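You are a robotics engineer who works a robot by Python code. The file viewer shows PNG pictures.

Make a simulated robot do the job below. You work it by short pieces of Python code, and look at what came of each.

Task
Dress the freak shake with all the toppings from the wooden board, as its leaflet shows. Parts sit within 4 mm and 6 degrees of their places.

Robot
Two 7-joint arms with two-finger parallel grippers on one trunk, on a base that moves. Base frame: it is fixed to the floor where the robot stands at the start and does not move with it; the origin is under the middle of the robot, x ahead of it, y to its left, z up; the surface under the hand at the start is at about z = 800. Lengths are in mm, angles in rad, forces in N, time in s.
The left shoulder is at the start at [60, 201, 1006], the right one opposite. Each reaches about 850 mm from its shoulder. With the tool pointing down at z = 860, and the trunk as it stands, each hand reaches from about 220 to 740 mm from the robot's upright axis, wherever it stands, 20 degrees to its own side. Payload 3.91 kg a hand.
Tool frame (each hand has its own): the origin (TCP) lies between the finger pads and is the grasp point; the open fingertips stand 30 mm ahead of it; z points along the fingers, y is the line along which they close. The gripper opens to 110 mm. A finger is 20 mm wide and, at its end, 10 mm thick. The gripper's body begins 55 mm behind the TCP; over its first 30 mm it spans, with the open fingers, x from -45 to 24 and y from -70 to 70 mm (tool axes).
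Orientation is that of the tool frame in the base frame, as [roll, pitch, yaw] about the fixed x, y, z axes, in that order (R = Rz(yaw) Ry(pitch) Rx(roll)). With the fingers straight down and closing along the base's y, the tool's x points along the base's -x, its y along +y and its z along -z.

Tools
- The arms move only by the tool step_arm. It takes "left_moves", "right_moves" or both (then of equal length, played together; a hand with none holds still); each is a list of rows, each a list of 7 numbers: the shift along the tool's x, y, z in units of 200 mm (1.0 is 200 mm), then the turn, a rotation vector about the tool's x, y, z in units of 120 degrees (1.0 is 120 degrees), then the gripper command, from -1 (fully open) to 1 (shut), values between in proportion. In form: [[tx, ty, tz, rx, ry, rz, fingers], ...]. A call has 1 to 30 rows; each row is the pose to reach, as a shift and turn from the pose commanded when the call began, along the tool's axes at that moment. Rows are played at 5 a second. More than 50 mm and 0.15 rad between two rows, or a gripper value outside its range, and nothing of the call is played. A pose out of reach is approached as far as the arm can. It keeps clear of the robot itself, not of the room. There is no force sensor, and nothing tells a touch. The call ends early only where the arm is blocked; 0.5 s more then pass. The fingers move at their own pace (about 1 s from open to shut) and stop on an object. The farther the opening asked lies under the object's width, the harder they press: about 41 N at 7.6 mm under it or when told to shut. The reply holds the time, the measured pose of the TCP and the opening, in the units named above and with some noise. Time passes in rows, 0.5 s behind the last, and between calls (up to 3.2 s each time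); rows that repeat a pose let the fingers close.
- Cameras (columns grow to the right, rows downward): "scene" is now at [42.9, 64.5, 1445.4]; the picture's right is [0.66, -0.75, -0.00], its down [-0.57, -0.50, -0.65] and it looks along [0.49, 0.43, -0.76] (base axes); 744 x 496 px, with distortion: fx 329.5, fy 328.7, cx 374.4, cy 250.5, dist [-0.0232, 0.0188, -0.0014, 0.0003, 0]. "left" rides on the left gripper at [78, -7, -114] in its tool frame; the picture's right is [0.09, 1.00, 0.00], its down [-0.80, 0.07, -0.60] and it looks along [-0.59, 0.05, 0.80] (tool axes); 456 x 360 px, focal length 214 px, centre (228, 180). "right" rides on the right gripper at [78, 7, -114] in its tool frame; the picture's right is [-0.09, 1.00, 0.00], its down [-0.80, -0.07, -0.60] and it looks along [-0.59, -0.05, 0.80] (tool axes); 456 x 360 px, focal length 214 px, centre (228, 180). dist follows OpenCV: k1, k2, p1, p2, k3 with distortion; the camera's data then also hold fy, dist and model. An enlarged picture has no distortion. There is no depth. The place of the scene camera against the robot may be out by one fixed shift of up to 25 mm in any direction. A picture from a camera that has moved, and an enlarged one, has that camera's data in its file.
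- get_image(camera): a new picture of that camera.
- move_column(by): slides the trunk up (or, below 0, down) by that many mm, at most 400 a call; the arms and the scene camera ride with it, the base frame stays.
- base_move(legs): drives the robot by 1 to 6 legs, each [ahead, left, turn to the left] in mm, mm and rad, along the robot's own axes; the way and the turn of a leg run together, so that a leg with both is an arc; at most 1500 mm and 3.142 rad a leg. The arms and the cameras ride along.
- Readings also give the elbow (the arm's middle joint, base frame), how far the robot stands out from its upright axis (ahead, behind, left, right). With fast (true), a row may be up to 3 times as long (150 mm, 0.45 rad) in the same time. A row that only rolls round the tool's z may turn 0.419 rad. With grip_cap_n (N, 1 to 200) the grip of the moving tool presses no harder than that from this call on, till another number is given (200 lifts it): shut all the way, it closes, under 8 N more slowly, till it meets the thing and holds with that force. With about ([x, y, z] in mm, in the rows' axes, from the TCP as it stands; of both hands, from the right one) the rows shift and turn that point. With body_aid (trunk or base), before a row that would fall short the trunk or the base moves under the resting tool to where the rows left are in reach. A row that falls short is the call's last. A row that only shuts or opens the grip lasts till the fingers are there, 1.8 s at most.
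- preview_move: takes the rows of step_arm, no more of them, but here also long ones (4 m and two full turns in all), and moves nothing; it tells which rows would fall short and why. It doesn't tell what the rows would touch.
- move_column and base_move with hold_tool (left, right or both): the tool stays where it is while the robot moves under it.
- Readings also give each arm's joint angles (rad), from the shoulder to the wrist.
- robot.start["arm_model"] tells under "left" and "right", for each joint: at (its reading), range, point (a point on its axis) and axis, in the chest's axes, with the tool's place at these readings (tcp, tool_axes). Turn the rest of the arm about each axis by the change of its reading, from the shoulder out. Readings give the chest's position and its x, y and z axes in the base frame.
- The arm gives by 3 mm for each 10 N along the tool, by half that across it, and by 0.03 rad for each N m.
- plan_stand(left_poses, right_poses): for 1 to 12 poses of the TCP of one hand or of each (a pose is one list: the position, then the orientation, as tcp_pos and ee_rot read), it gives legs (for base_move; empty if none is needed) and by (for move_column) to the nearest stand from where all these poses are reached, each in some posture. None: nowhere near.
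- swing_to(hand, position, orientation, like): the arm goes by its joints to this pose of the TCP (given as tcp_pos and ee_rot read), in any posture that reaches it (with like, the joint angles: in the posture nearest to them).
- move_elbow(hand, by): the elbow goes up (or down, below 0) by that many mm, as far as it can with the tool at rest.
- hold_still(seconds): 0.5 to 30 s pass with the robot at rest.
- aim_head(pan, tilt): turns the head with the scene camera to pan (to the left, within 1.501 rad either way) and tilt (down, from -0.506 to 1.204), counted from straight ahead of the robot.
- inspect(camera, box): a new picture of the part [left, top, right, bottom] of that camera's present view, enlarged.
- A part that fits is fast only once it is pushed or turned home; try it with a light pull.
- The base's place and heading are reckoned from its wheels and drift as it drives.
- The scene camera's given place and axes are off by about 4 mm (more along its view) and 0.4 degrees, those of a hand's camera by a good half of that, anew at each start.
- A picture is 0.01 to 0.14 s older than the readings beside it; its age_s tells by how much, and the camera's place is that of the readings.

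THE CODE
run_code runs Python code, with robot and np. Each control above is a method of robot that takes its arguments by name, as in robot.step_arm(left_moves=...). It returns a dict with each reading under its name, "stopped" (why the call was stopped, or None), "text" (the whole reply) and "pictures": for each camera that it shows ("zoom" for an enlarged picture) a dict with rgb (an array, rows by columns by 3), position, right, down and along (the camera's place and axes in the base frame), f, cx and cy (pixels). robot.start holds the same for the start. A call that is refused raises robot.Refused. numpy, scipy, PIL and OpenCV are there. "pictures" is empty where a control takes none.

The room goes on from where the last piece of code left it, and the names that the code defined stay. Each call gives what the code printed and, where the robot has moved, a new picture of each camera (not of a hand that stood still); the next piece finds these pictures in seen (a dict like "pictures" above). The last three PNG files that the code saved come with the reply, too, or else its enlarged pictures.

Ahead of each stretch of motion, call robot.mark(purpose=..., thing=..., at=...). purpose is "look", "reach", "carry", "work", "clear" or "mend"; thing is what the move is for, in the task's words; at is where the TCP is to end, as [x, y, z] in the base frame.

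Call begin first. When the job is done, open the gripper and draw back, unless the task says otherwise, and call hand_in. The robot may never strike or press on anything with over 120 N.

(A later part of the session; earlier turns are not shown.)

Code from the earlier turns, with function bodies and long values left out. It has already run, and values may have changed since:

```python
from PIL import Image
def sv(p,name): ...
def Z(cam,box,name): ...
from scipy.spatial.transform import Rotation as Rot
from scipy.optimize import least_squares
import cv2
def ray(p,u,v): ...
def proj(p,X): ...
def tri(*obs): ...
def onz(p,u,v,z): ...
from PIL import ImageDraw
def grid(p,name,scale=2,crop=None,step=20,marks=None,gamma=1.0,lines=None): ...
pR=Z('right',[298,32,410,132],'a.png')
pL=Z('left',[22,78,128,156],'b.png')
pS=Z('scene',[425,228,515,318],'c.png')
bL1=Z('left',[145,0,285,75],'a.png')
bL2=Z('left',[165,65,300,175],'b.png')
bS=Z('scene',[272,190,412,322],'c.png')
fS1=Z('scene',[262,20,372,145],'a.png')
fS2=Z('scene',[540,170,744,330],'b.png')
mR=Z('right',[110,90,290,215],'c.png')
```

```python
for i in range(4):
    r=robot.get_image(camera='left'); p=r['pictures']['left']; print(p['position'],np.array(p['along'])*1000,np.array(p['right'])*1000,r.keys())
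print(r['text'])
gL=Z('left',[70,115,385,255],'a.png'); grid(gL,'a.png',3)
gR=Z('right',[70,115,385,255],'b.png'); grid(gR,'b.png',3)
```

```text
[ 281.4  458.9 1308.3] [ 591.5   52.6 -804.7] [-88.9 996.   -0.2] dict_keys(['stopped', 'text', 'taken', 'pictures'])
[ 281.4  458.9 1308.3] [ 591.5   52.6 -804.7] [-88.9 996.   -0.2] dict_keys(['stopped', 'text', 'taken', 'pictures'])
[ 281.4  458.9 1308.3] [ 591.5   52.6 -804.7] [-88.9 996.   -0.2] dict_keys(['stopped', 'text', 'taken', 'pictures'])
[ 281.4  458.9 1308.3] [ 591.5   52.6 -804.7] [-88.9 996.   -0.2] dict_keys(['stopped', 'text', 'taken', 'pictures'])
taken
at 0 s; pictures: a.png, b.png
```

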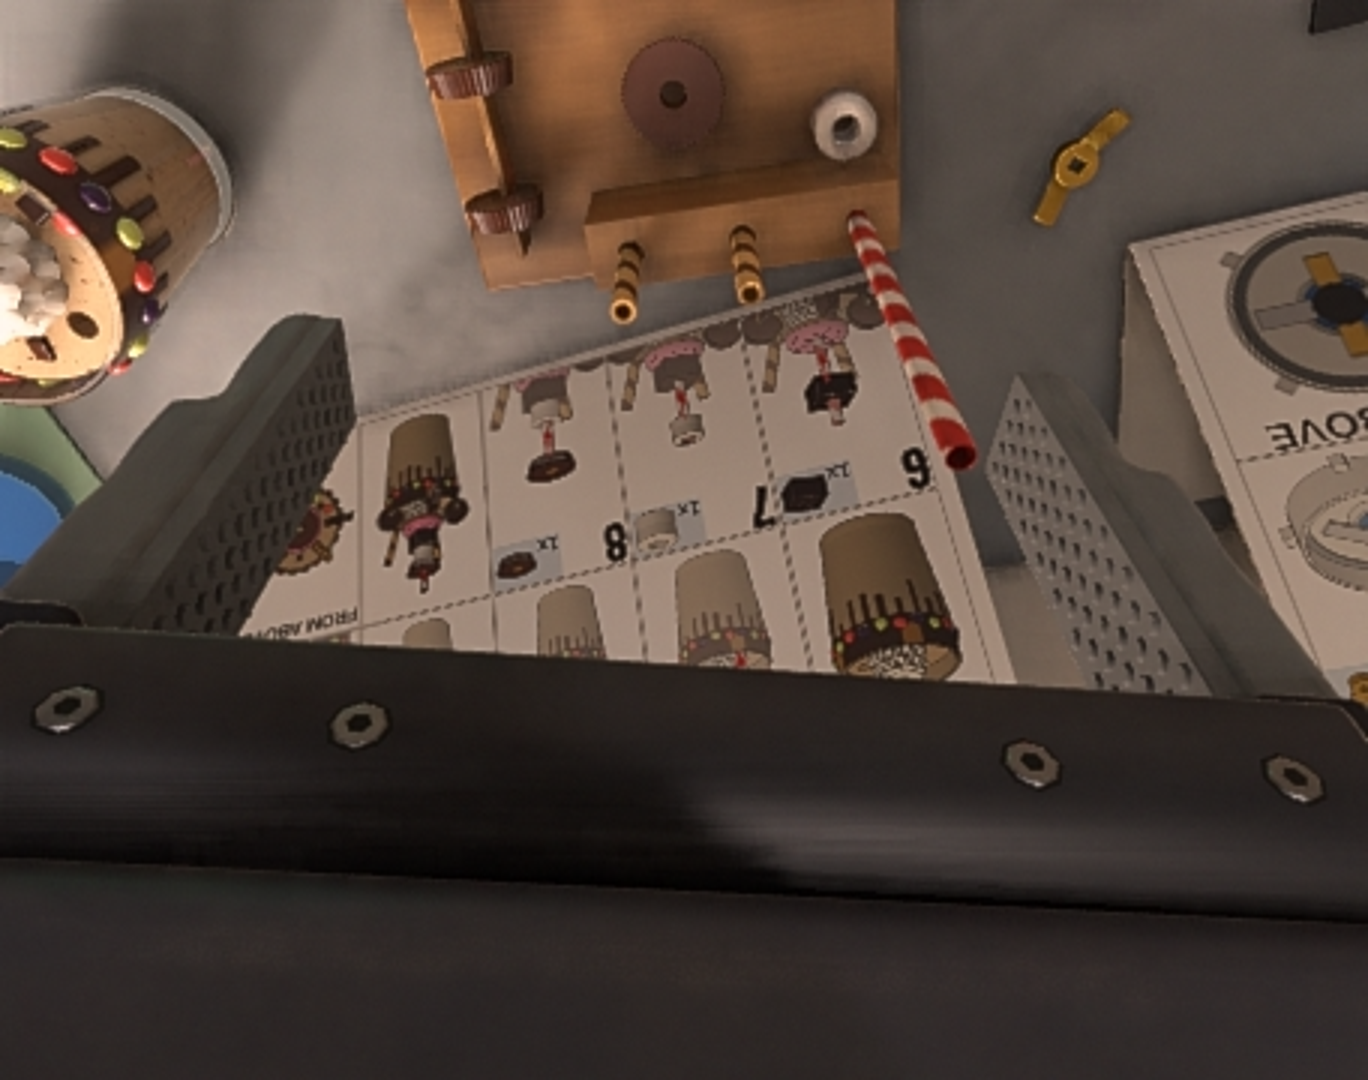

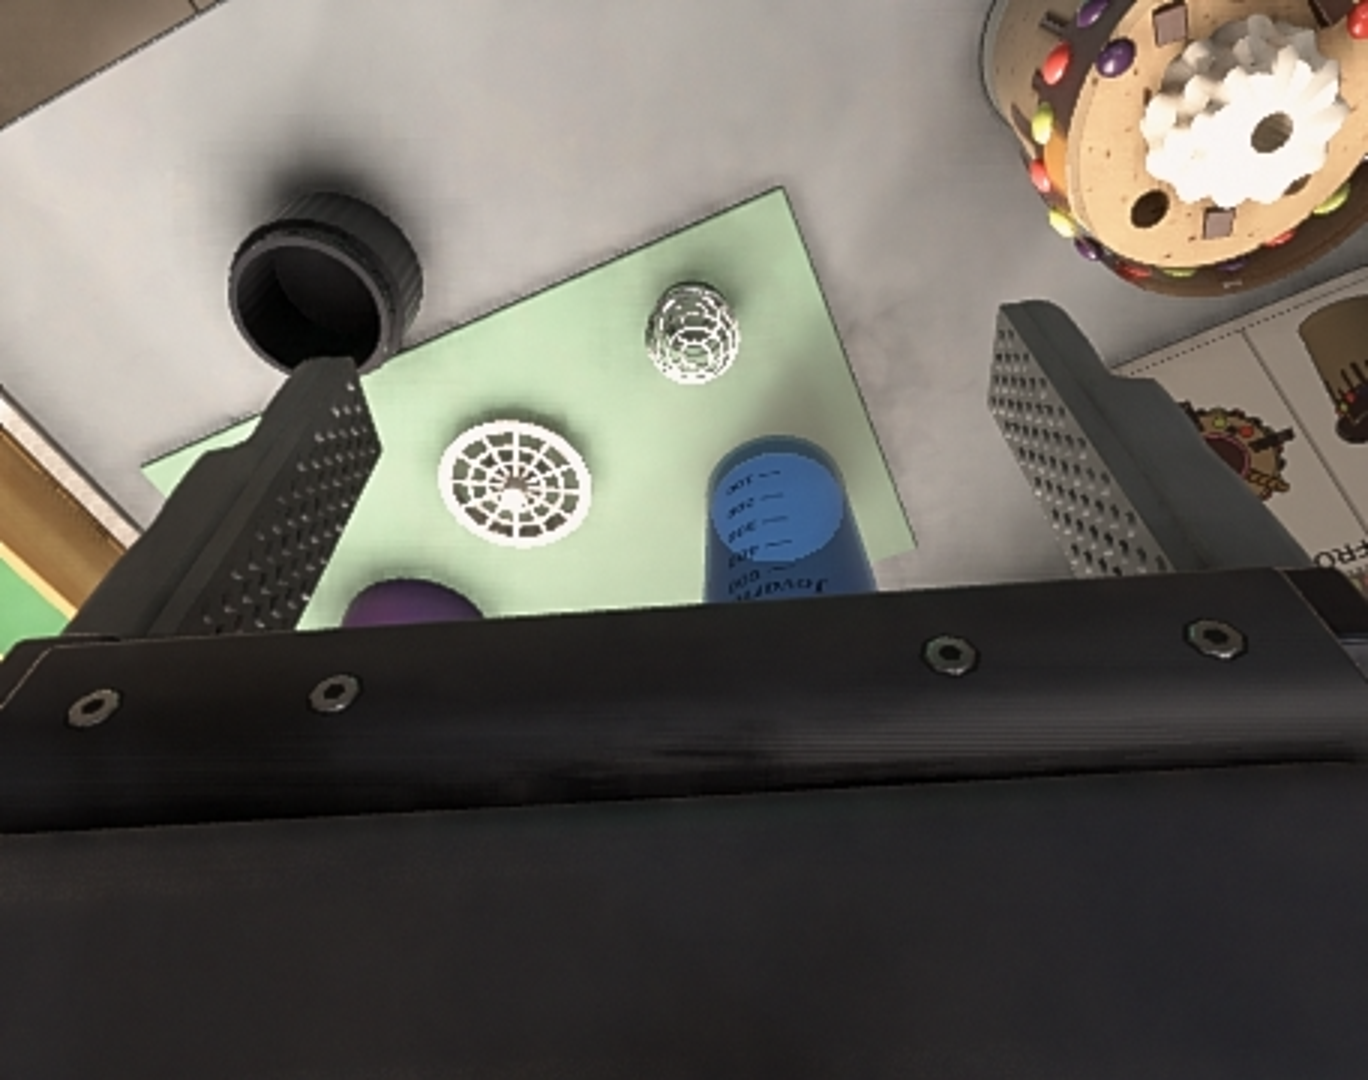

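```python
def ds(u,v,s,crop=(0,0)): return ((u+.5)/s-.5+crop[0],(v+.5)/s-.5+crop[1])
def Rm(e): return Rot.from_euler('xyz',e).as_matrix()
st=robot.start
T0={h:(np.array(st[h+'_tcp_pos']),Rm(st[h+'_ee_rot'])) for h in ['left','right']}
OBS=[]  # (cam, picture, name, u, v, sigma)
def add(cam,p,s,sig=0.6,**pts):
    for k,(u,v) in pts.items(): OBS.append((cam,p,k,*ds(u,v,s),sig))
add('right',pR,2,hole=(520,426),hA=(317.5,553),tp=(261,301),tg=(593,145),tr=(677,234),c4=(612,49),c5=(506,35),c6=(409,66),c7=(301,128),c8=(225,216),c9=(164,310),c10=(139,409))
add('left',pL,2,hole=(332,462),hB=(577,519),tp=(189,306),tg=(424,230),tr=(546,318),c1=(670,338),c2=(602,265),c3=(529,193),c4=(427,148),c5=(342,120),c6=(246,128))
add('scene',pS,2,1.0,hole=(781,243),hA=(931,302),tr=(499,323),tg=(547,434),tp=(886,530),c1=(424,280),c2=(411,344),c3=(428,433),c4=(483,499),c5=(558,575),c6=(660,612),c7=(765,645),c8=(874,628),c9=(960,605),c10=(1031,540))
add('left',bL1,2.5,brh=(889,278),br1=(807,181),br2=(974,175),br3=(966,369),br4=(807,372),cuph=(651,671),mh=(975,734),rail0=(155,185),dy1=(451,142),dy2=(535,309),db1=(553,338))
add('left',bL2,2.5,w1=(415,551),w2=(654,517),straw=(1050,826),w1h=(428,441),w2h=(640,409),blk1=(342,389),blk1b=(357,326),blk2=(366,512),blk3=(932,301),cuph=(509,142),mh=(834,206))
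add('scene',bS,2,1.0,brh=(458,484),br1=(466,553),br2=(375,497),br3=(455,425),br4=(543,478),cuph=(772,419),mh=(601,262),w1=(938,80),w2=(780,24),w1h=(943,246),w2h=(794,190),blk1=(974,299),blk1b=(973,408),blk2=(1023,238),blk3=(573,151),rail0=(834,783),dy1=(641,695),dy2=(665,597),db1=(667,578))
add('scene',fS1,2,1.0,straw=(756,885),Ls4=(401,178),Ls3=(475,205),Ls2=(669,277),Ls1=(754,308),Lfpn=(535,665))
add('scene',fS2,2,1.0,Rs4=(623,98),Rs3=(752,149),Rs2=(1097,285),Rs1=(1252,346),mat1=(91,905),mat2=(157,436),Rfmn=(946,680),Rfpn=(359,399))
add('right',mR,2.5,mat1=(887,141),mat2=(1083,663),Rfmn=(262,390),Rfmf=(304,524))
add('left',gL,3,Ls1=(67,709),Ls2=(358,724),Ls3=(1031,763),Ls4=(1294,779),Lfmn=(340,319),Lfmf=(357,419),Lfpn=(1019,374),Lfpf=(985,467))
add('right',gR,3,Rs1=(93,707),Rs2=(335,692),Rs3=(950,654),Rs4=(1216,638),Rfpn=(1001,304),Rfpf=(988,403))
def corr(p,c):
    q=dict(p); A=np.array([p['right'],p['down'],p['along']],float).T
    U,_,Vt=np.linalg.svd(A); A=U@Vt
    q['position']=np.array(p['position'])+A@c[:3]
    A2=A@Rot.from_rotvec(c[3:]).as_matrix()
    q['right'],q['down'],q['along']=A2.T
    return q
def solve():
    names=sorted({o[2] for o in OBS if o[2][0] not in 'LR'})
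    names=[n for n in names if sum(o[2]==n for o in OBS)>1]
    X0=[tri(*[(o[1],o[3],o[4]) for o in OBS if o[2]==n])[0] for n in names]
    def toolpt(n,g):
        if n[1]=='s': t=[g[0],[-g[2],-g[3],g[3],g[2]][int(n[2])-1],g[1]]
        else: t=[g[4]*(1 if n[3]=='n' else -1),55.05*(1 if n[2]=='p' else -1),g[5]]
        return np.array(t)
    def unpack(x): return {'scene':x[:6],'left':x[6:12],'right':x[12:18]},x[18:24],x[24:30],dict(zip(names,x[30:].reshape(-1,3)))
    def res(x,show=False):
        C,g,dt,P=unpack(x); r=[]
        for cam,p,n,u,v,s in OBS:
            if n[0] in 'LR':
                t,R=T0['left' if n[0]=='L' else 'right']; X=t+(dt[:3] if n[0]=='L' else dt[3:])+R@toolpt(n,g)
            elif n in P: X=P[n]
            else: continue
            e=(proj(corr(p,C[cam]),X)-[u,v])/s; r+=list(e)
            if show and np.abs(e).max()>1.5: print(cam,n,e)
        r+=list(C['scene'][:3]/15)+list(C['scene'][3:]/0.007)
        for h in ['left','right']: r+=list(C[h][:3]/2)+list(C[h][3:]/0.004)
        r+=[(g[4]-10)/0.5,(g[5]-30)/0.5]+list(dt/0.7)
        return np.array(r)
    x0=np.r_[np.zeros(18),[24,-62,40,22,10,30],np.zeros(6),np.ravel(X0)]
    s=least_squares(res,x0,loss='soft_l1',x_scale='jac'); res(s.x,True)
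    return unpack(s.x),s
(C,g,dt,P),s=solve()
for k in C: print(k,C[k][:3],C[k][3:]*1000)
print(g,dt,s.cost)
for k in P: print(k,P[k])
```

```text
left tr [ 0.24 -2.43]
left c6 [-0.19  1.88]
right Rfpn [-1.57  0.36]
scene [ 1.42 19.7  21.42] [-4.04 -3.89  3.96]
left [ 0.35 -3.15  4.17] [-1.77 -0.99  1.31]
right [ 4.28  1.53 -1.97] [2.37 0.17 1.28]
[ 22.4  -62.72  45.73  25.1    9.36  29.94] [ 0.17 -1.06 -0.28 -0.17  0.37  0.44] 29.32917541777908
blk1 [436.17 423.79 864.04]
blk1b [435.58 423.61 814.32]
blk2 [468.87 430.89 862.25]
blk3 [401.91 568.37 862.13]
br1 [279.47 487.32 833.74]
br2 [275.2  523.07 835.41]
br3 [310.53 528.06 834.44]
br4 [314.37 491.97 833.66]
brh [294.97 507.67 835.99]
c1 [435.09 240.81 923.41]
c10 [452.12 132.68 926.1 ]
c2 [419.4  233.09 926.68]
c3 [407.15 220.92 923.79]
c4 [399.48 205.35 926.51]
c5 [396.36 188.4  923.31]
c6 [399.05 171.25 926.31]
c7 [407.2  155.64 923.43]
c8 [419.71 143.53 926.13]
c9 [435.18 135.74 923.35]
cuph [382.55 461.53 825.68]
db1 [312.66 433.93 835.3 ]
dy1 [279.37 410.34 833.21]
dy2 [307.59 429.62 834.78]
hA [481.01 169.5  933.16]
hole [451.99 188.22 959.31]
mat1 [501.21  57.22 807.64]
mat2 [716.97 130.97 808.32]
mh [387.87 544.63 836.92]
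rail0 [292.47 347.02 836.63]
straw [ 422.49  552.91 1071.56]
tg [413.38 203.33 932.32]
tp [433.43 150.45 931.98]
tr [428.71 222.4  932.66]
w1 [447.63 446.65 932.23]
w1h [447.54 446.27 864.18]
w2 [434.85 499.51 932.27]
w2h [434.59 499.65 864.01]
at 0 s; pictures: none, as the robot has not moved
```

```python
def cp(cam,p): return corr(p,C[cam])
def circ(c,r,n=(0,0,1),N=90):
    n=np.array(n,float);n/=np.linalg.norm(n); a=np.cross(n,[0.3,0.1,1] if abs(n[2])<.9 else [0,1,0]);a/=np.linalg.norm(a);b=np.cross(n,a)
    t=np.linspace(0,2*np.pi,N+1); return np.array(c)+r*(np.outer(np.cos(t),a)+np.outer(np.sin(t),b))
cs=np.array([P['c%d'%i] for i in range(1,11)])
f=least_squares(lambda x:np.hypot(*(cs[:,:2]-x[:2]).T)-x[2],[452,188,55]); print(f.x,f.fun)
print(np.degrees(np.arctan2(cs[:,1]-f.x[1],cs[:,0]-f.x[0]))%360)
# rim outer top edge points
rimpts=[('scene',pS,2,[(700,45),(600,62),(520,97),(850,68),(950,110),(1040,178),(1100,280)]),
('right',pR,2,[(829,270),(815,180),(770,105),(800,410),(720,530),(600,628),(480,683),(380,698)]),
('left',pL,2,[(55,310),(72,230),(80,415),(150,520),(260,607),(380,662),(480,679),(560,665)])]
def rr(x):
    r=[]
    for cam,p,s_,pts in rimpts:
        for u,v in pts:
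            X=onz(cp(cam,p),*ds(u,v,s_),x[2]); r.append(np.hypot(*(X[:2]-x[:2]))-x[3])
    return r
f=least_squares(rr,[452,188,946,55]); print(f.x,f.fun); rim=f.x
for cam,p,n in [('scene',pS,'a.png'),('right',pR,'b.png'),('left',pL,'c.png')]:
    q=cp(cam,p); grid(p,n,2,lines=[proj(q,circ(rim[:3],rim[3])),proj(q,circ(rim[:3],rim[3]-3))])
def ang(cam,p,u,v,s_,z): 
    X=onz(cp(cam,p),*ds(u,v,s_),z); return round(np.degrees(np.arctan2(X[1]-rim[1],X[0]-rim[0]))%360,1),round(np.hypot(*(X[:2]-rim[:2])),1)
print('front',ang('scene',pS,585,484,2,rim[2]),ang('scene',pS,691,534,2,rim[2]))
print('left',ang('right',pR,829,276,2,rim[2]),ang('right',pR,808,386,2,rim[2]),ang('left',pL,606,376,2,rim[2]),ang('left',pL,647,464,2,rim[2]))
print('right',ang('left',pL,80,418,2,rim[2]),ang('left',pL,135,502,2,rim[2]))
print('holes',ang('left',pL,577,519,2,P['hA'][2]),ang('right',pR,317.5,553,2,P['hA'][2]))
```

```text
[451.83 188.24  55.28] [-0.11  0.07  0.08 -0.21  0.18  0.17 -0.02 -0.23 -0.2   0.28]
[107.66 125.87 143.81 161.9  179.83 197.84 216.15 234.3  252.4  270.3 ]
[451.84 188.21 948.88  55.  ] [ 0.04 -0.39  0.1  -0.11  0.57  1.26  0.71 -0.05 -0.22 -0.07  0.94  0.4  -0.84 -0.69 -0.03 -0.36  0.18 -0.24  0.15 -0.72 -0.59 -0.03 -0.  ]
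front (np.float64(179.9), np.float64(55.5)) (np.float64(198.6), np.float64(55.7))
left (np.float64(108.4), np.float64(55.0)) (np.float64(89.2), np.float64(55.6)) (np.float64(109.0), np.float64(55.6)) (np.float64(89.9), np.float64(55.6))
right (np.float64(270.0), np.float64(55.0)) (np.float64(289.0), np.float64(55.0))
holes (np.float64(51.3), np.float64(35.1)) (np.float64(327.6), np.float64(34.7))
at 0 s; pictures: a.png, b.png, c.png
```

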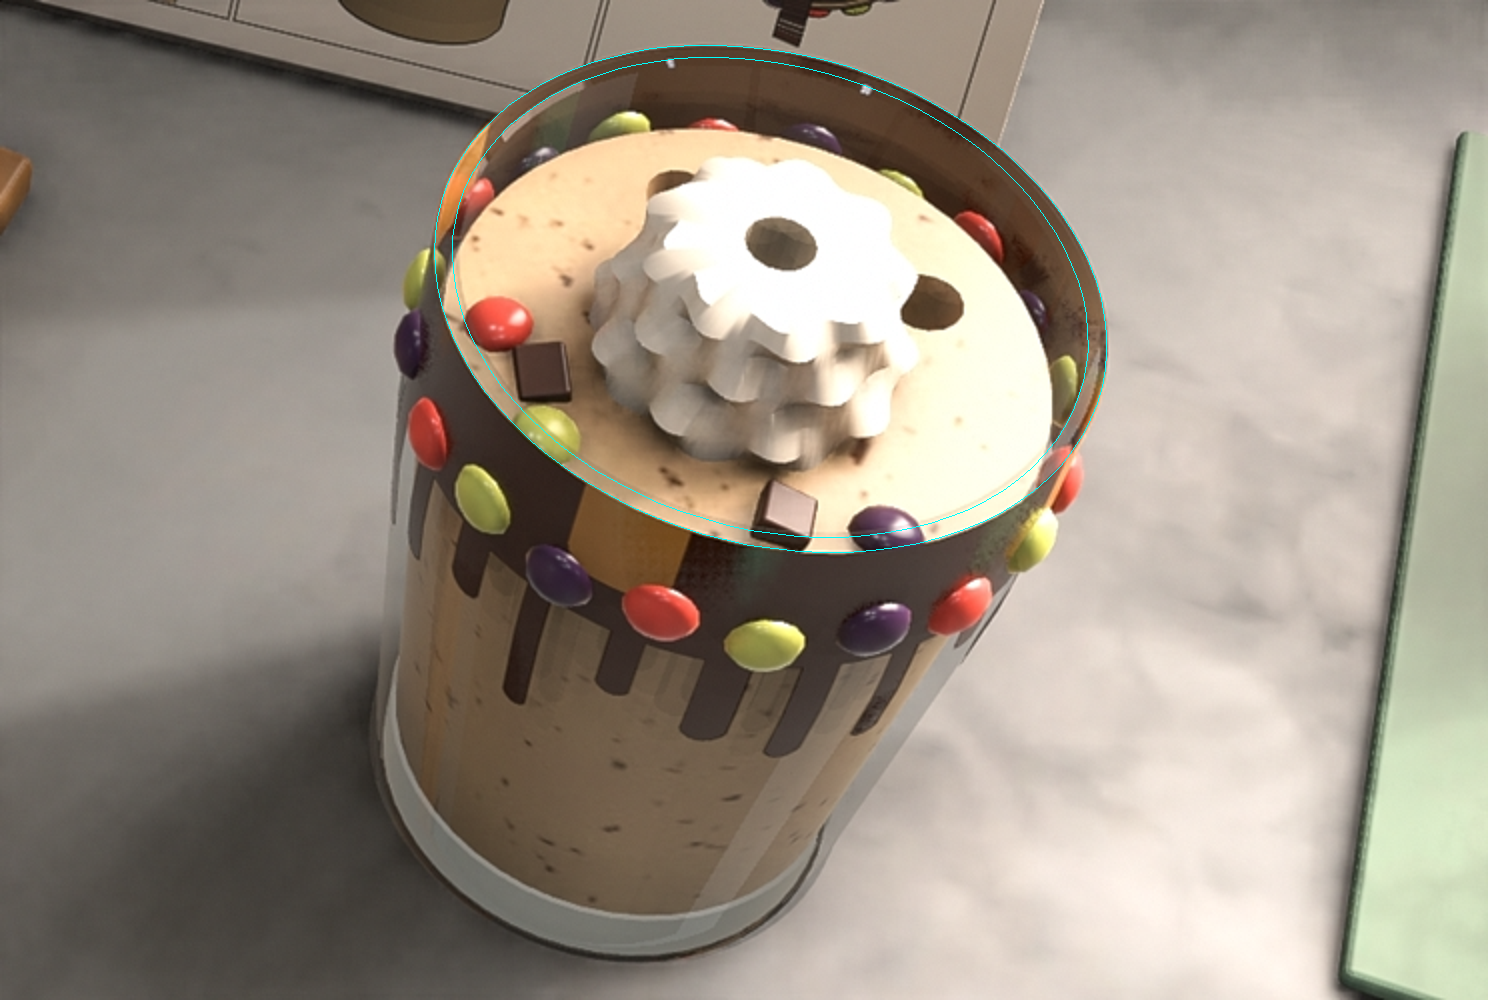

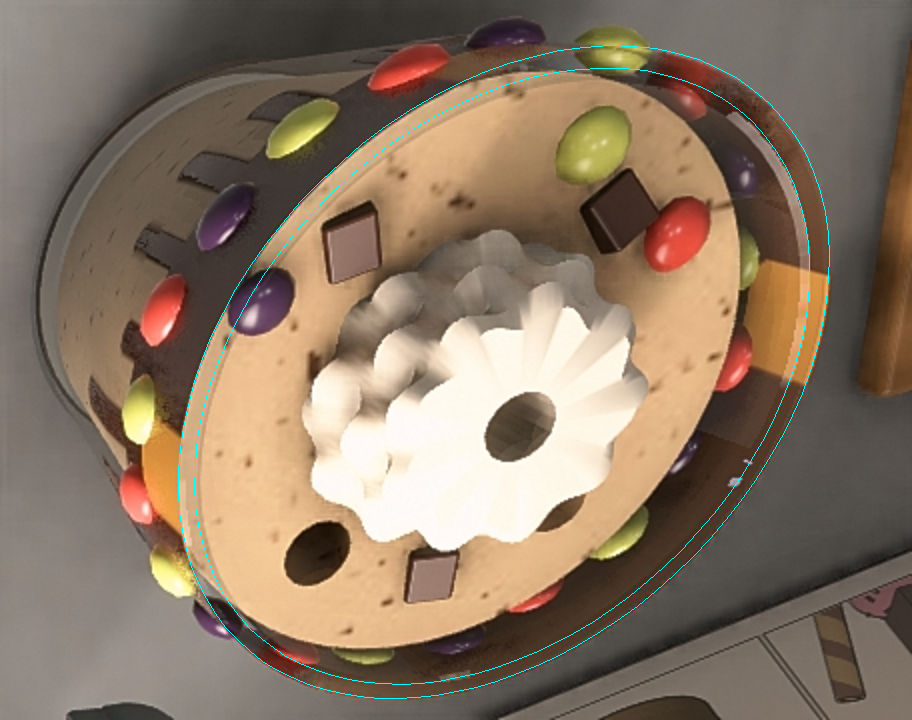

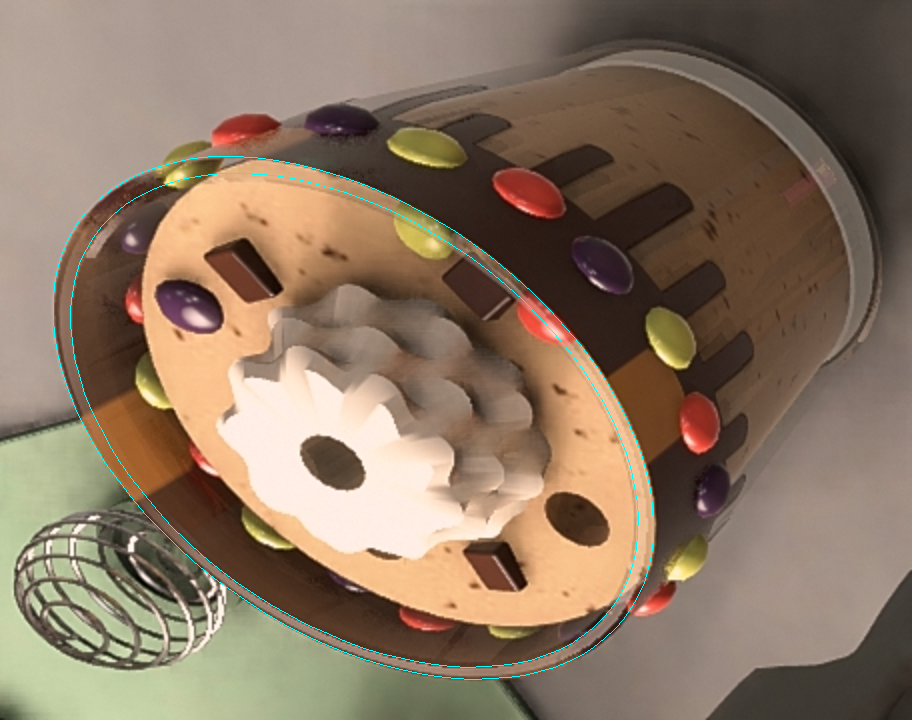

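```python
kL=Z('left',[150,15,215,130],'a.png'); grid(kL,'a.png',3,crop=(120,0,336,360))
kS=Z('scene',[345,232,400,302],'b.png'); grid(kS,'b.png',2)
for u,v in [(640,962),(500,925),(385,800),(760,918)]:
    X=onz(cp('scene',pS),*ds(u,v,2),803); print(np.hypot(*(X[:2]-rim[:2])))
for u,v in [(880,270),(800,110),(650,40)]:
    X=onz(cp('left',pL),*ds(u,v,2),803); print(np.hypot(*(X[:2]-rim[:2])))
for u,v in [(37,300),(90,150),(200,72)]:
    X=onz(cp('right',pR),*ds(u,v,2),803); print(np.hypot(*(X[:2]-rim[:2])))
lf=Z('scene',[330,85,535,245],'c.png'); grid(lf,'c.png',2)
```

```text
45.58824463635065
45.63897027897036
45.46403435391084
43.38139277372301
45.46166718196862
45.45881679324272
45.5181457734657
44.00773879289161
45.417047647329916
45.094789293939854
at 0 s; pictures: a.png, b.png, c.png
```

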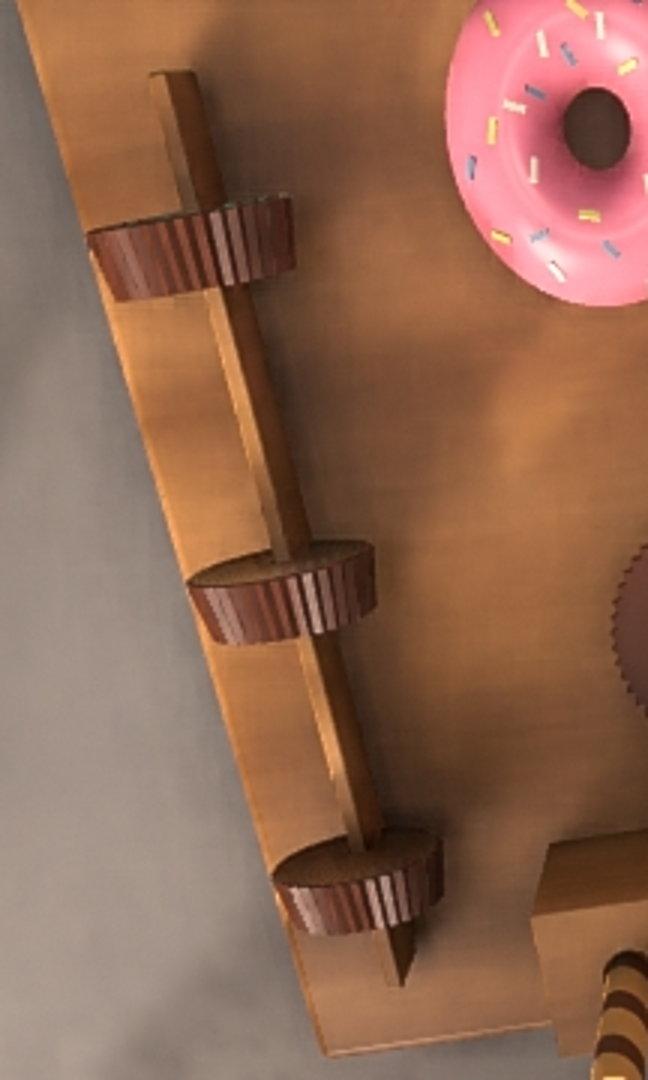

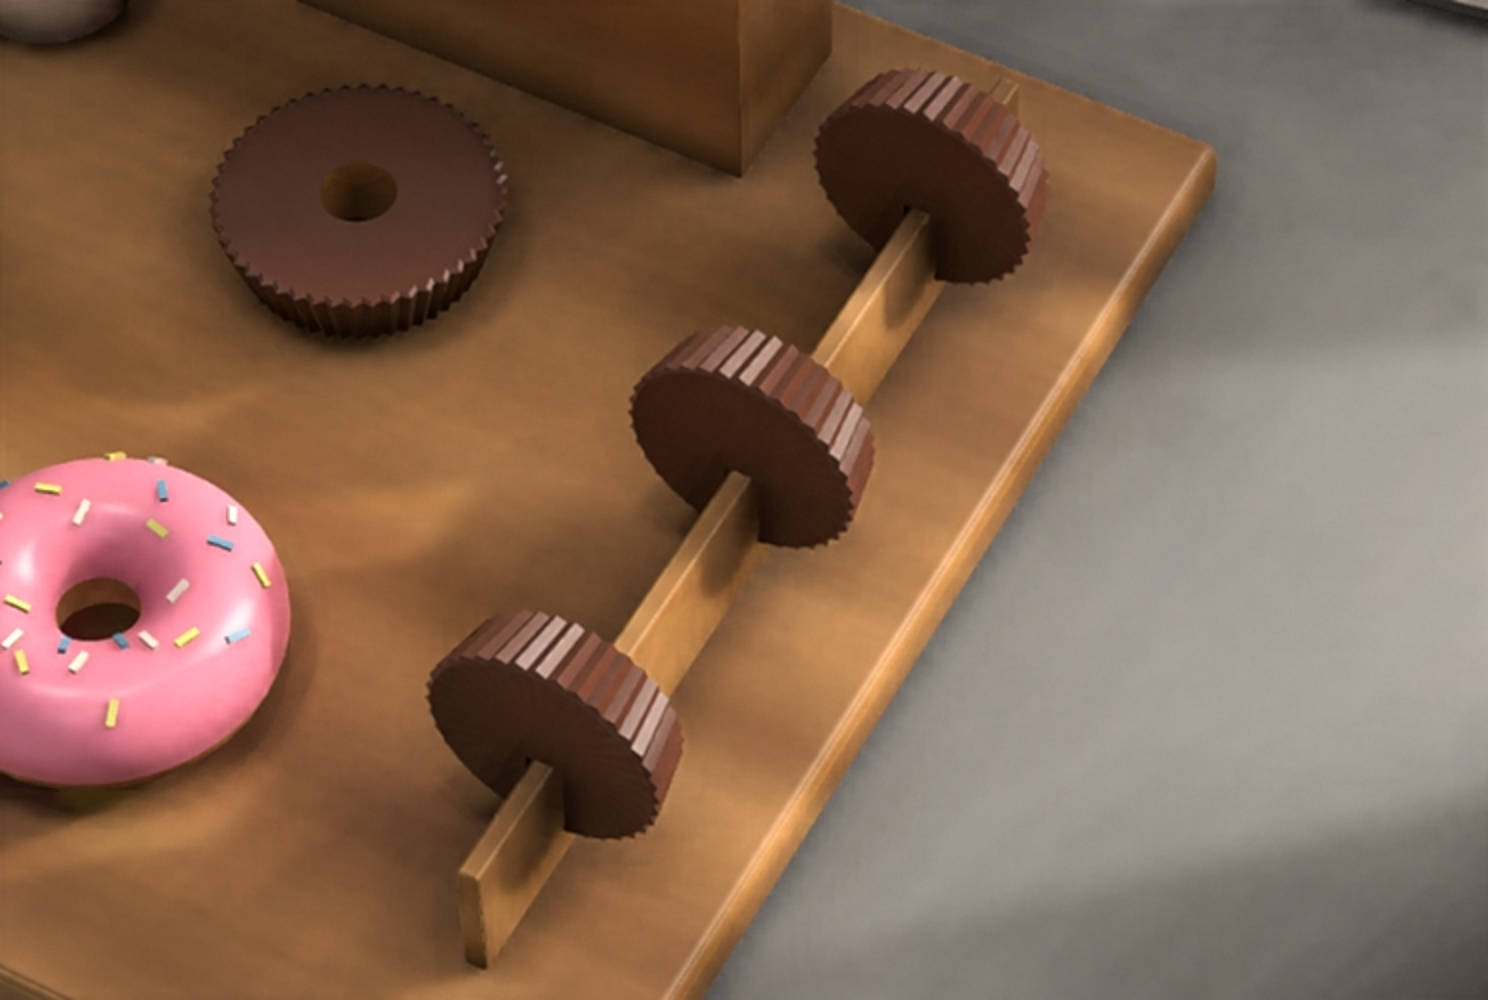

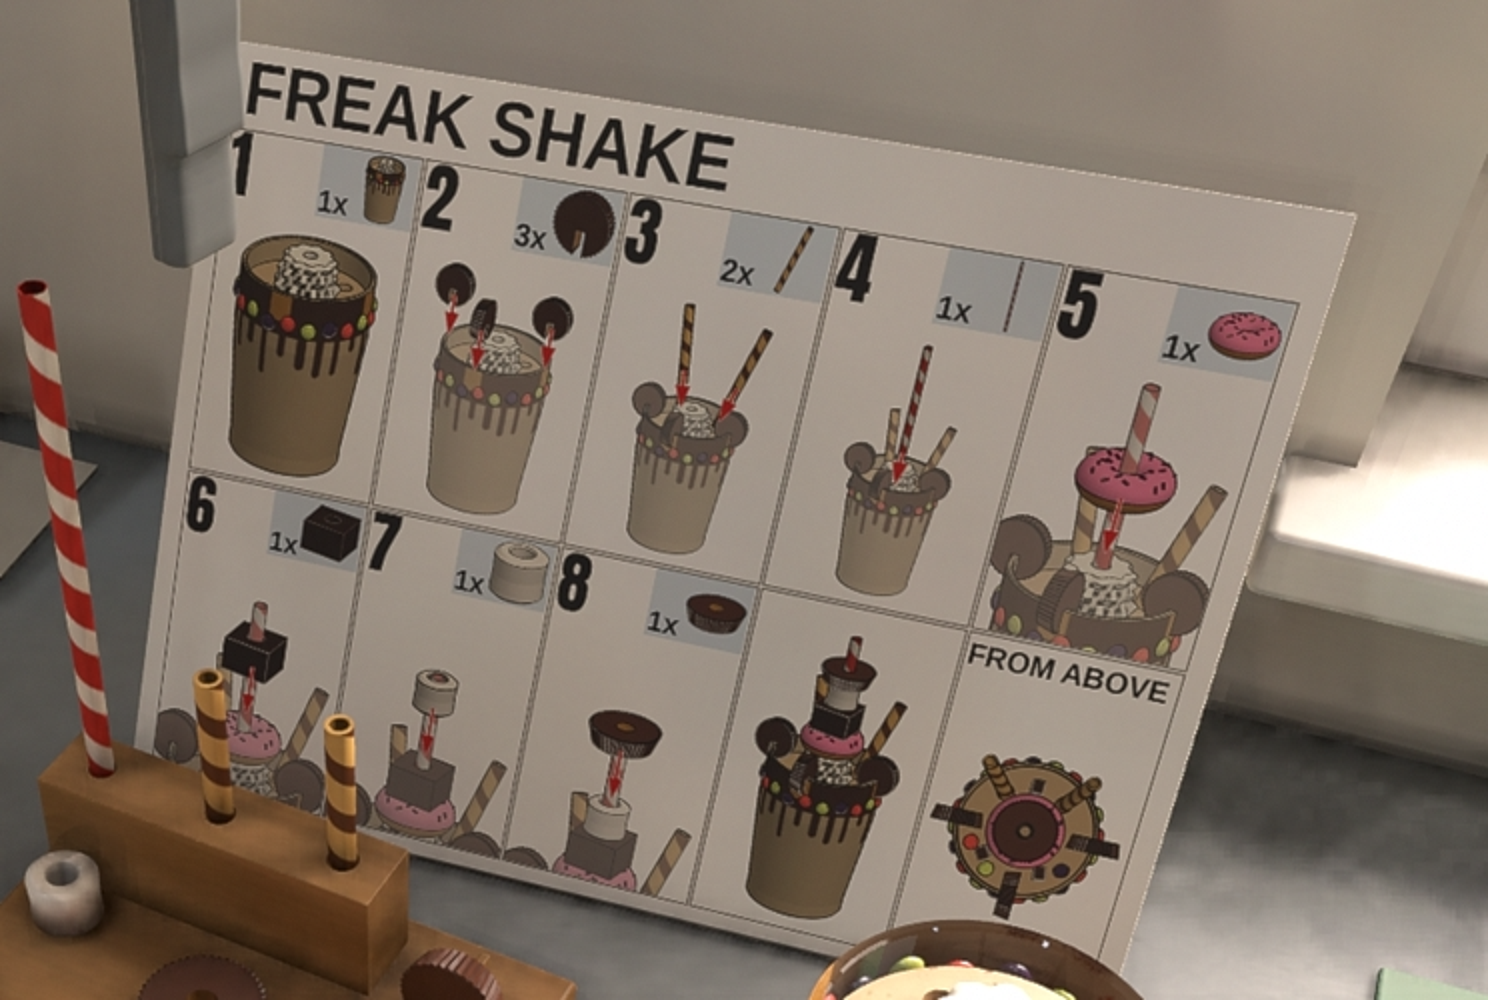

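```python
lL=Z('left',[140,120,310,225],'a.png'); grid(lL,'a.png',3,gamma=.7)
lR=Z('right',[320,100,456,260],'b.png'); grid(lR,'b.png',3,gamma=.7)
```

```text
at 0 s; pictures: a.png, b.png
```

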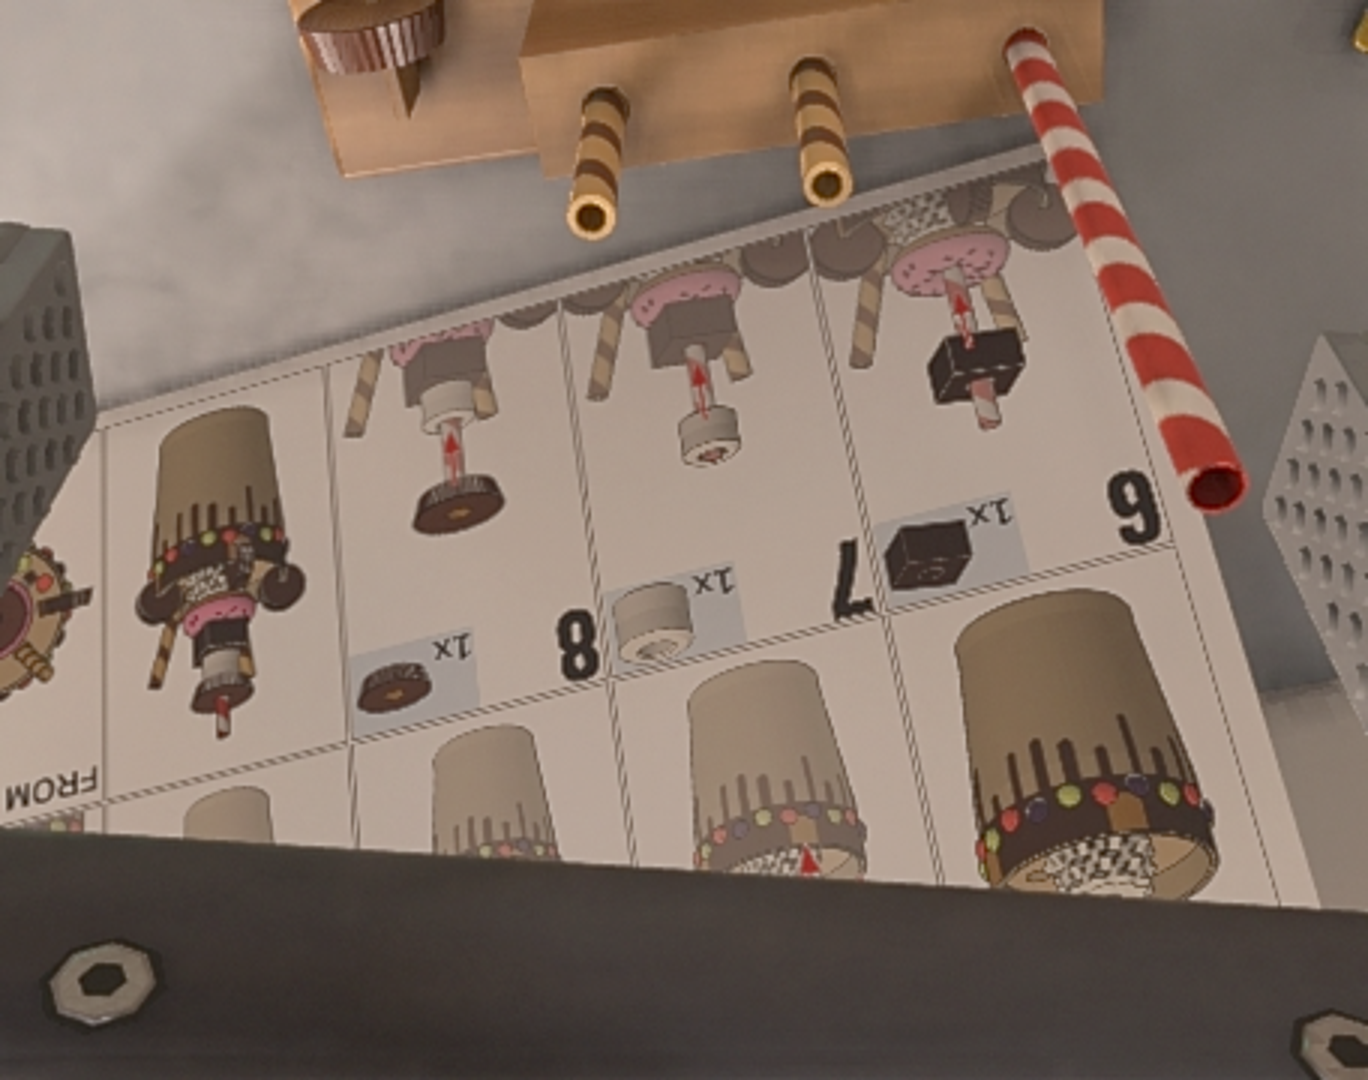

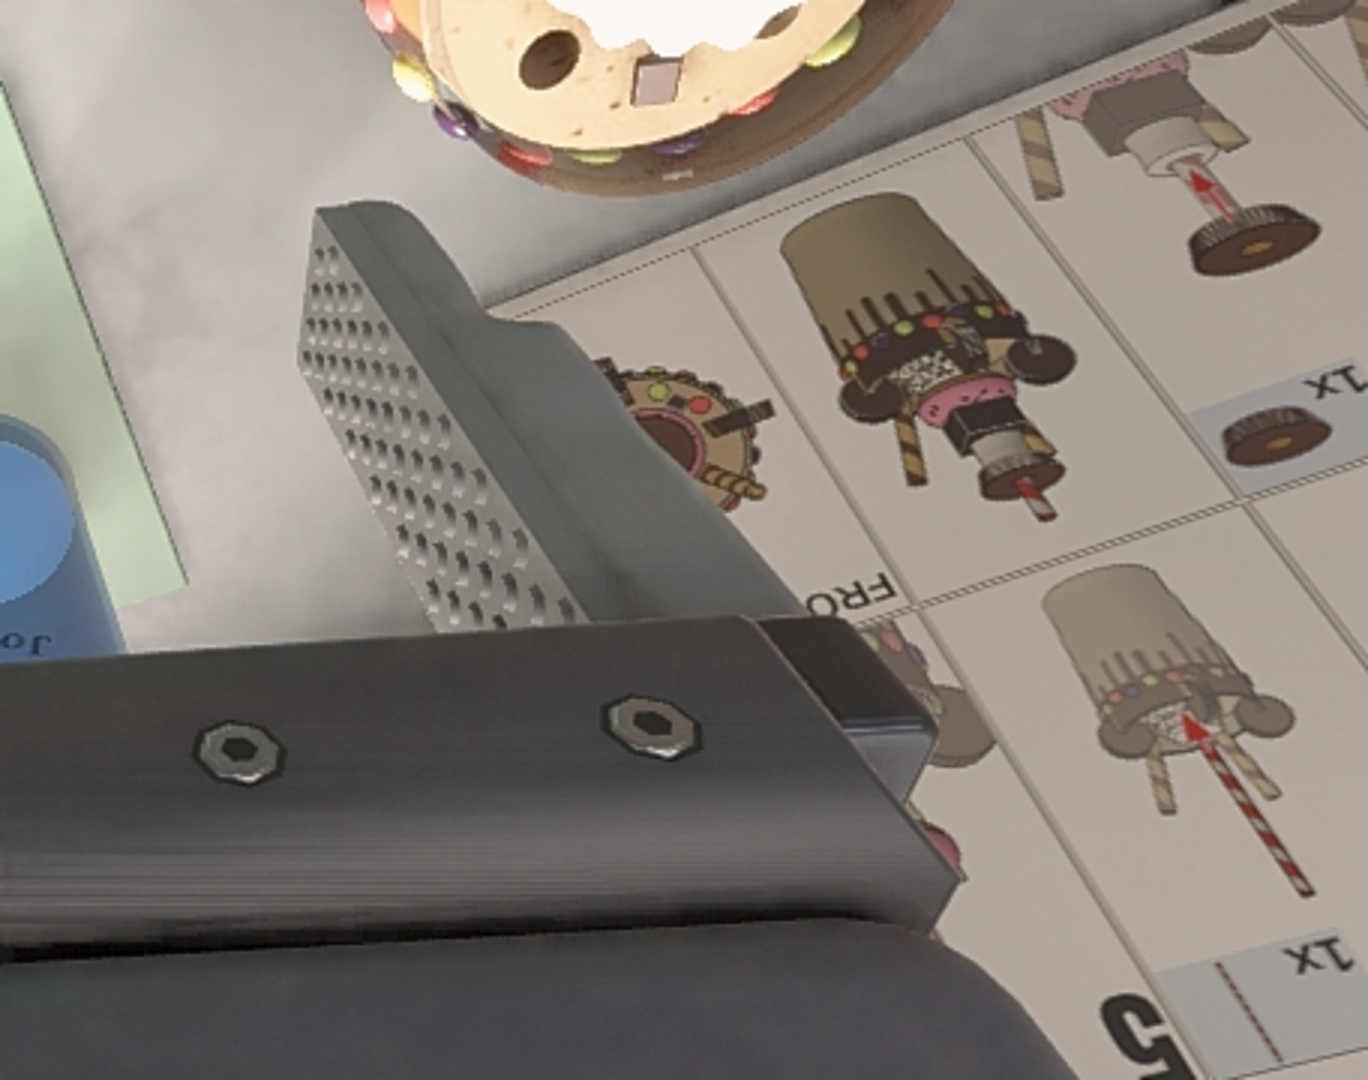

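```python
add('left',lL,3,g1=(885,615),g2=(608,680),g3=(351,742),g4=(105,803),gb3=(324,367),gb4=(104,430),gc=(459,512),gc2=(394,694))
add('right',lR,3,g3=(1244,500),g4=(917,606),gb3=(966,138),gb4=(694,247),gc=(1257,247),gc2=(1279,441),gs=(1306,894))
add('scene',lf,2,g1=(370,507),g2=(561,545),g3=(760,585),g4=(968,629),gb3=(690,904),gc=(626,727),gc2=(716,607),gs=(928,347))
(C,g,dt,P),s=solve()
for k in C: print(k,C[k][:3],C[k][3:]*1000)
G=np.array([P[k] for k in ['g1','g2','g3','g4','gb3','gb4','gc','gc2','gs']]); print(G, P['hole'],P['mat1'],P['blk1b'])
g0=G.mean(0); n_=np.linalg.svd(G-g0)[2][2]; n_*=-np.sign(n_[0]); print(n_,(G-g0)@n_)
ex=np.cross([0,0,1],n_); ex/=np.linalg.norm(ex); ey=np.cross(ex,n_); print(ex,ey)
def onpl(p,u,v,o_,n):
    o,d=ray(p,u,v); return o+d*((o_-o)@n)/(d@n)
for uv in [(1356,213),(240,42),(1120,975)]: print(onpl(cp('scene',lf),*ds(*uv,2),g0,n_))
def rect(center,w,h,sc,name,gam=.6):
    q=cp('scene',robot.start['pictures']['scene'])
    cor=np.array([center+ex*a*w/2+ey*b*h/2 for a in(-1,1) for b in (-1,1)])
    uv=proj(q,cor); box=[*(uv.min(0)-4),*(uv.max(0)+4)]
    p=robot.inspect(camera='scene',box=[int(b) for b in box])['pictures']['zoom']
    xs,ys=np.meshgrid((np.arange(int(w*sc))-w*sc/2)/sc,(np.arange(int(h*sc))-h*sc/2)/sc)
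    uv=proj(cp('scene',p),center+xs[...,None]*ex+ys[...,None]*ey).astype('float32')
    im=cv2.remap(np.asarray(p['rgb']).astype('uint8'),uv[...,0],uv[...,1],cv2.INTER_CUBIC)
    Image.fromarray((255*(im/255.)**gam).astype('uint8')).save(name)
c1=onpl(cp('scene',lf),*ds(1024,831,2),g0,n_); rect(c1,80,80,12,'a.png')
c2=onpl(cp('scene',lf),*ds(825,775,2),g0,n_); rect(c2,80,130,9,'b.png')
c3=onpl(cp('scene',lf),*ds(500,320,2),g0,n_); rect(c3,80,110,10,'c.png')
```

```text
left tr [ 0.23 -2.48]
left c6 [-0.18  1.8 ]
left Lfpn [-1.51 -0.13]
right Rfpn [-1.57  0.3 ]
scene [ 1.34 19.55 21.39] [-4.3  -3.86  4.36]
left [ 0.38 -3.04  4.25] [-1.4  -0.81  1.35]
right [ 4.22  1.37 -2.07] [1.62 0.43 1.1 ]
[[ 560.84  532.62  923.88]
 [ 589.93  457.67  925.2 ]
 [ 621.06  384.19  924.3 ]
 [ 651.44  309.83  924.07]
 [ 560.75  358.85  811.77]
 [ 590.85  285.3   811.66]
 [ 575.6   408.85  867.99]
 [ 609.79  395.47  914.39]
 [ 682.24  365.57 1006.18]] [452.01 188.3  959.18] [501.58  57.25 806.88] [435.57 423.71 814.15]
[-0.8  -0.33  0.51] [-0.81  1.34  0.25  0.39 -0.38 -0.22 -0.17  0.5  -0.88]
[ 0.38 -0.92  0.  ] [-0.47 -0.19 -0.86]
[ 761.68  258.38 1063.24]
[ 605.13  638.01 1063.56]
[630.67 204.92 822.52]
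at 0 s; pictures: a.png, b.png, c.png
```

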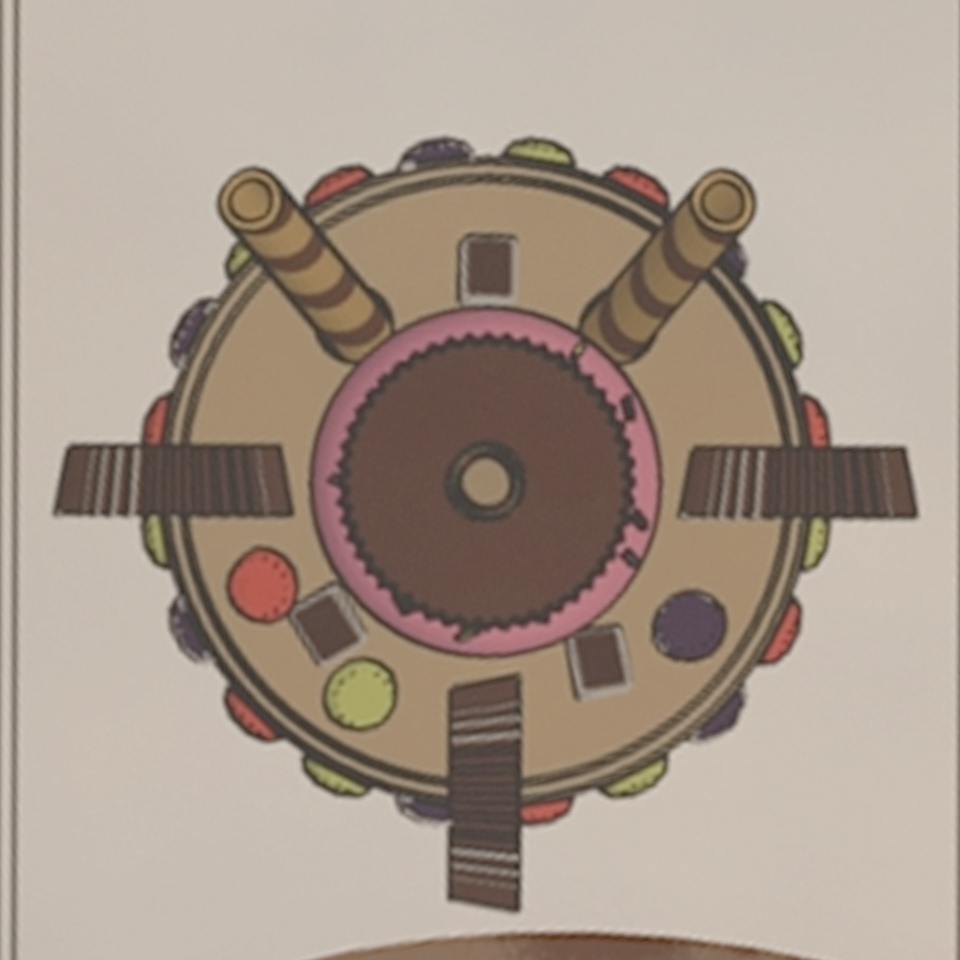

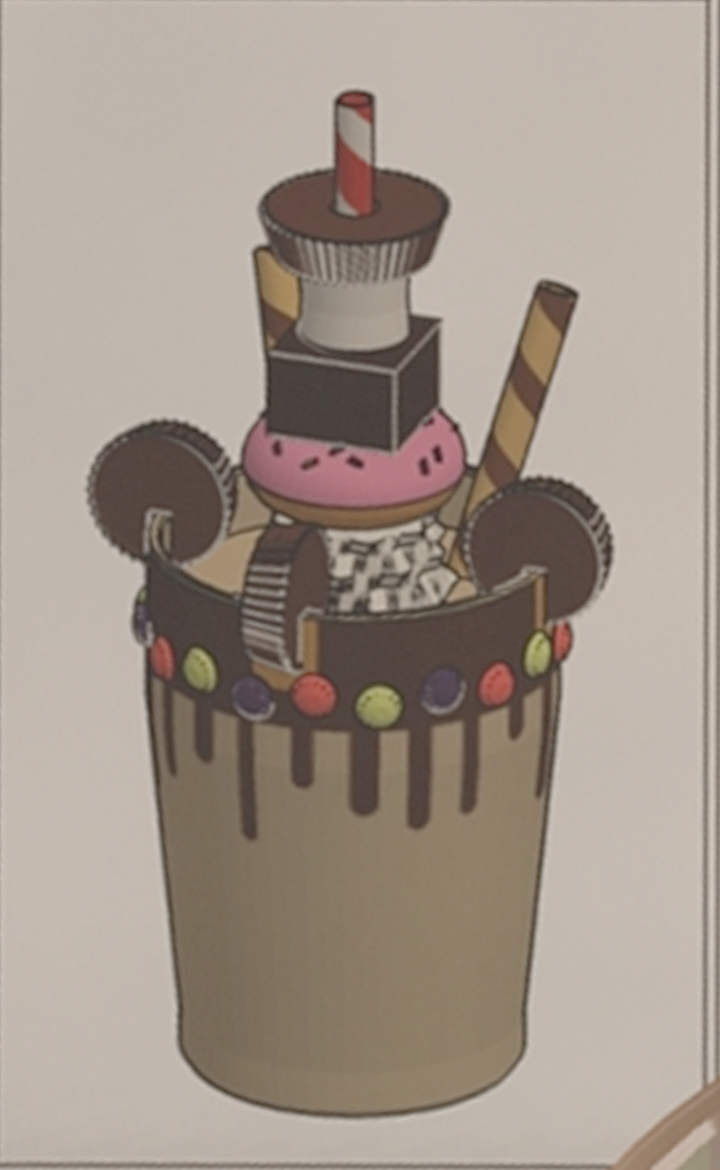

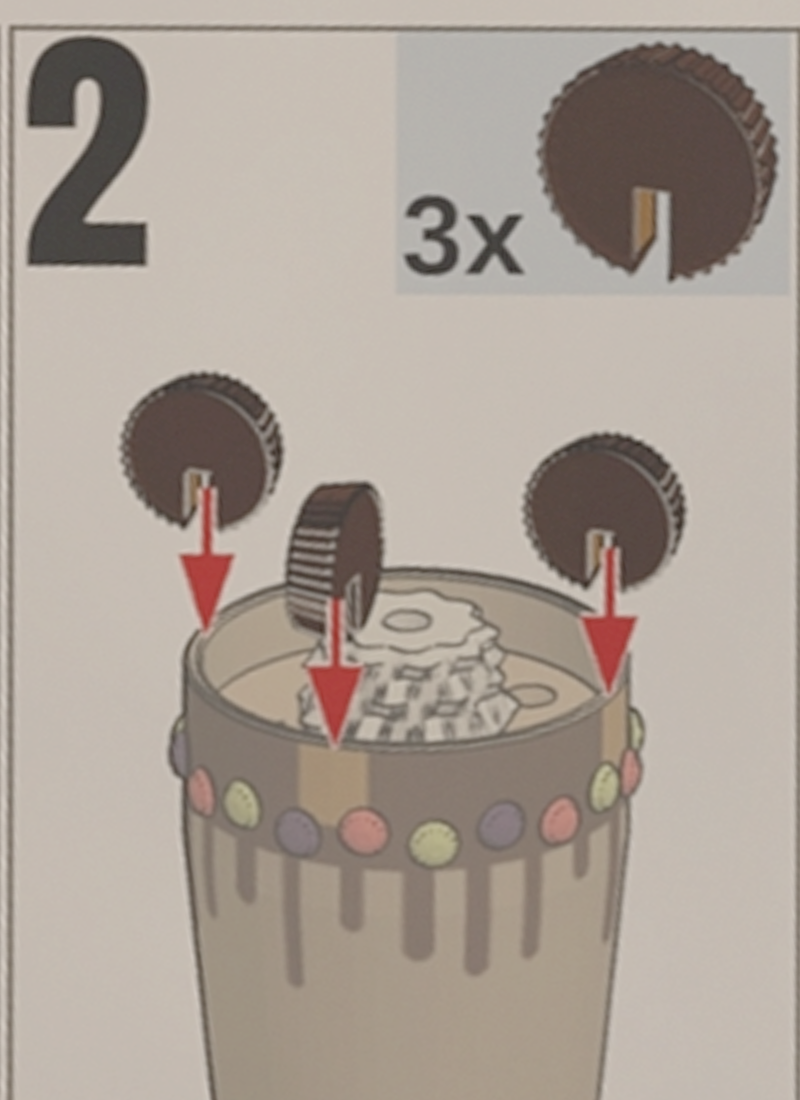

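```python
def dist_poly(uv,poly):
    a=poly[:-1];b=poly[1:];d=b-a
    t=np.clip(((uv-a)*d).sum(1)/(d*d).sum(1),0,1); q=a+t[:,None]*d; e=np.linalg.norm(uv-q,axis=1); i=e.argmin()
    return e[i]*np.sign((uv-poly[:-1].mean(0))@(uv-q[i]))
cupS=[[(428,690),(445,657),(490,655),(560,680),(620,724),(655,775),(650,822),(610,839),(570,831),(470,772),(440,735)],
[(629,408),(645,375),(690,370),(760,395),(820,440),(852,490),(845,533),(805,548),(765,543),(670,487),(640,450)],
[(814,150),(828,117),(870,102),(940,128),(1000,180),(1031,232),(1022,270),(980,284),(940,279),(855,225),(826,190)]]
cupL=[[(87,234),(292,196),(190,213)],[(188,583),(375,546),(290,575),(240,555)],[(273,880),(443,838),(370,878),(320,846)]]
def dirv(a): return np.array([np.cos(np.radians(a)),np.sin(np.radians(a)),0])
def rr(x):
    r=[]
    for i in range(3):
        c=circ(x[3*i:3*i+3],x[9],dirv(x[10]),200)
        pl=proj(cp('scene',kS),c); r+=[dist_poly(np.array(ds(*uv,2)),pl)/1.5 for uv in cupS[i]]
        pl=proj(cp('left',kL),c); r+=[dist_poly(np.array(ds(*uv,3,(120,0))),pl)/.5 for uv in cupL[i]]
    return r
f=least_squares(rr,[315,354,840,372,367,840,430,381,840,20,13.3]); print(f.x,np.std(f.fun)); cupW=f.x[:9].reshape(3,3)
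print(np.degrees(np.arctan2(*(cupW[2]-cupW[0])[[1,0]])),np.linalg.norm(np.diff(cupW,axis=0),axis=1))
ra=f.x[10]
for cam,p,n,sc,cr in [('scene',kS,'a.png',2,None),('left',kL,'b.png',3,(120,0,336,360))]:
    q=cp(cam,p); grid(p,n,sc,crop=cr,lines=[proj(q,circ(c,f.x[9],dirv(ra))) for c in cupW]+[proj(q,circ(c+12*dirv(ra),f.x[9]-2.2,dirv(ra))) for c in cupW])
print('rail',tri((cp('scene',kS),*ds(468,874,2)),(cp('left',kL),*ds(156,74,3,(120,0)))),tri((cp('scene',kS),*ds(1010,82,2)),(cp('left',kL),*ds(397,987,3,(120,0)))))
```

```text
[313.88 353.65 840.8  373.64 367.85 840.22 434.34 382.17 839.76  19.84  13.38] 0.8845902265401061
13.319872669695693 [61.42 62.37]
rail (array([292.42, 348.22, 836.76]), array([0.06, 0.06])) (array([466.08, 389.81, 835.73]), array([0.17, 0.17]))
at 0 s; pictures: a.png, b.png
```

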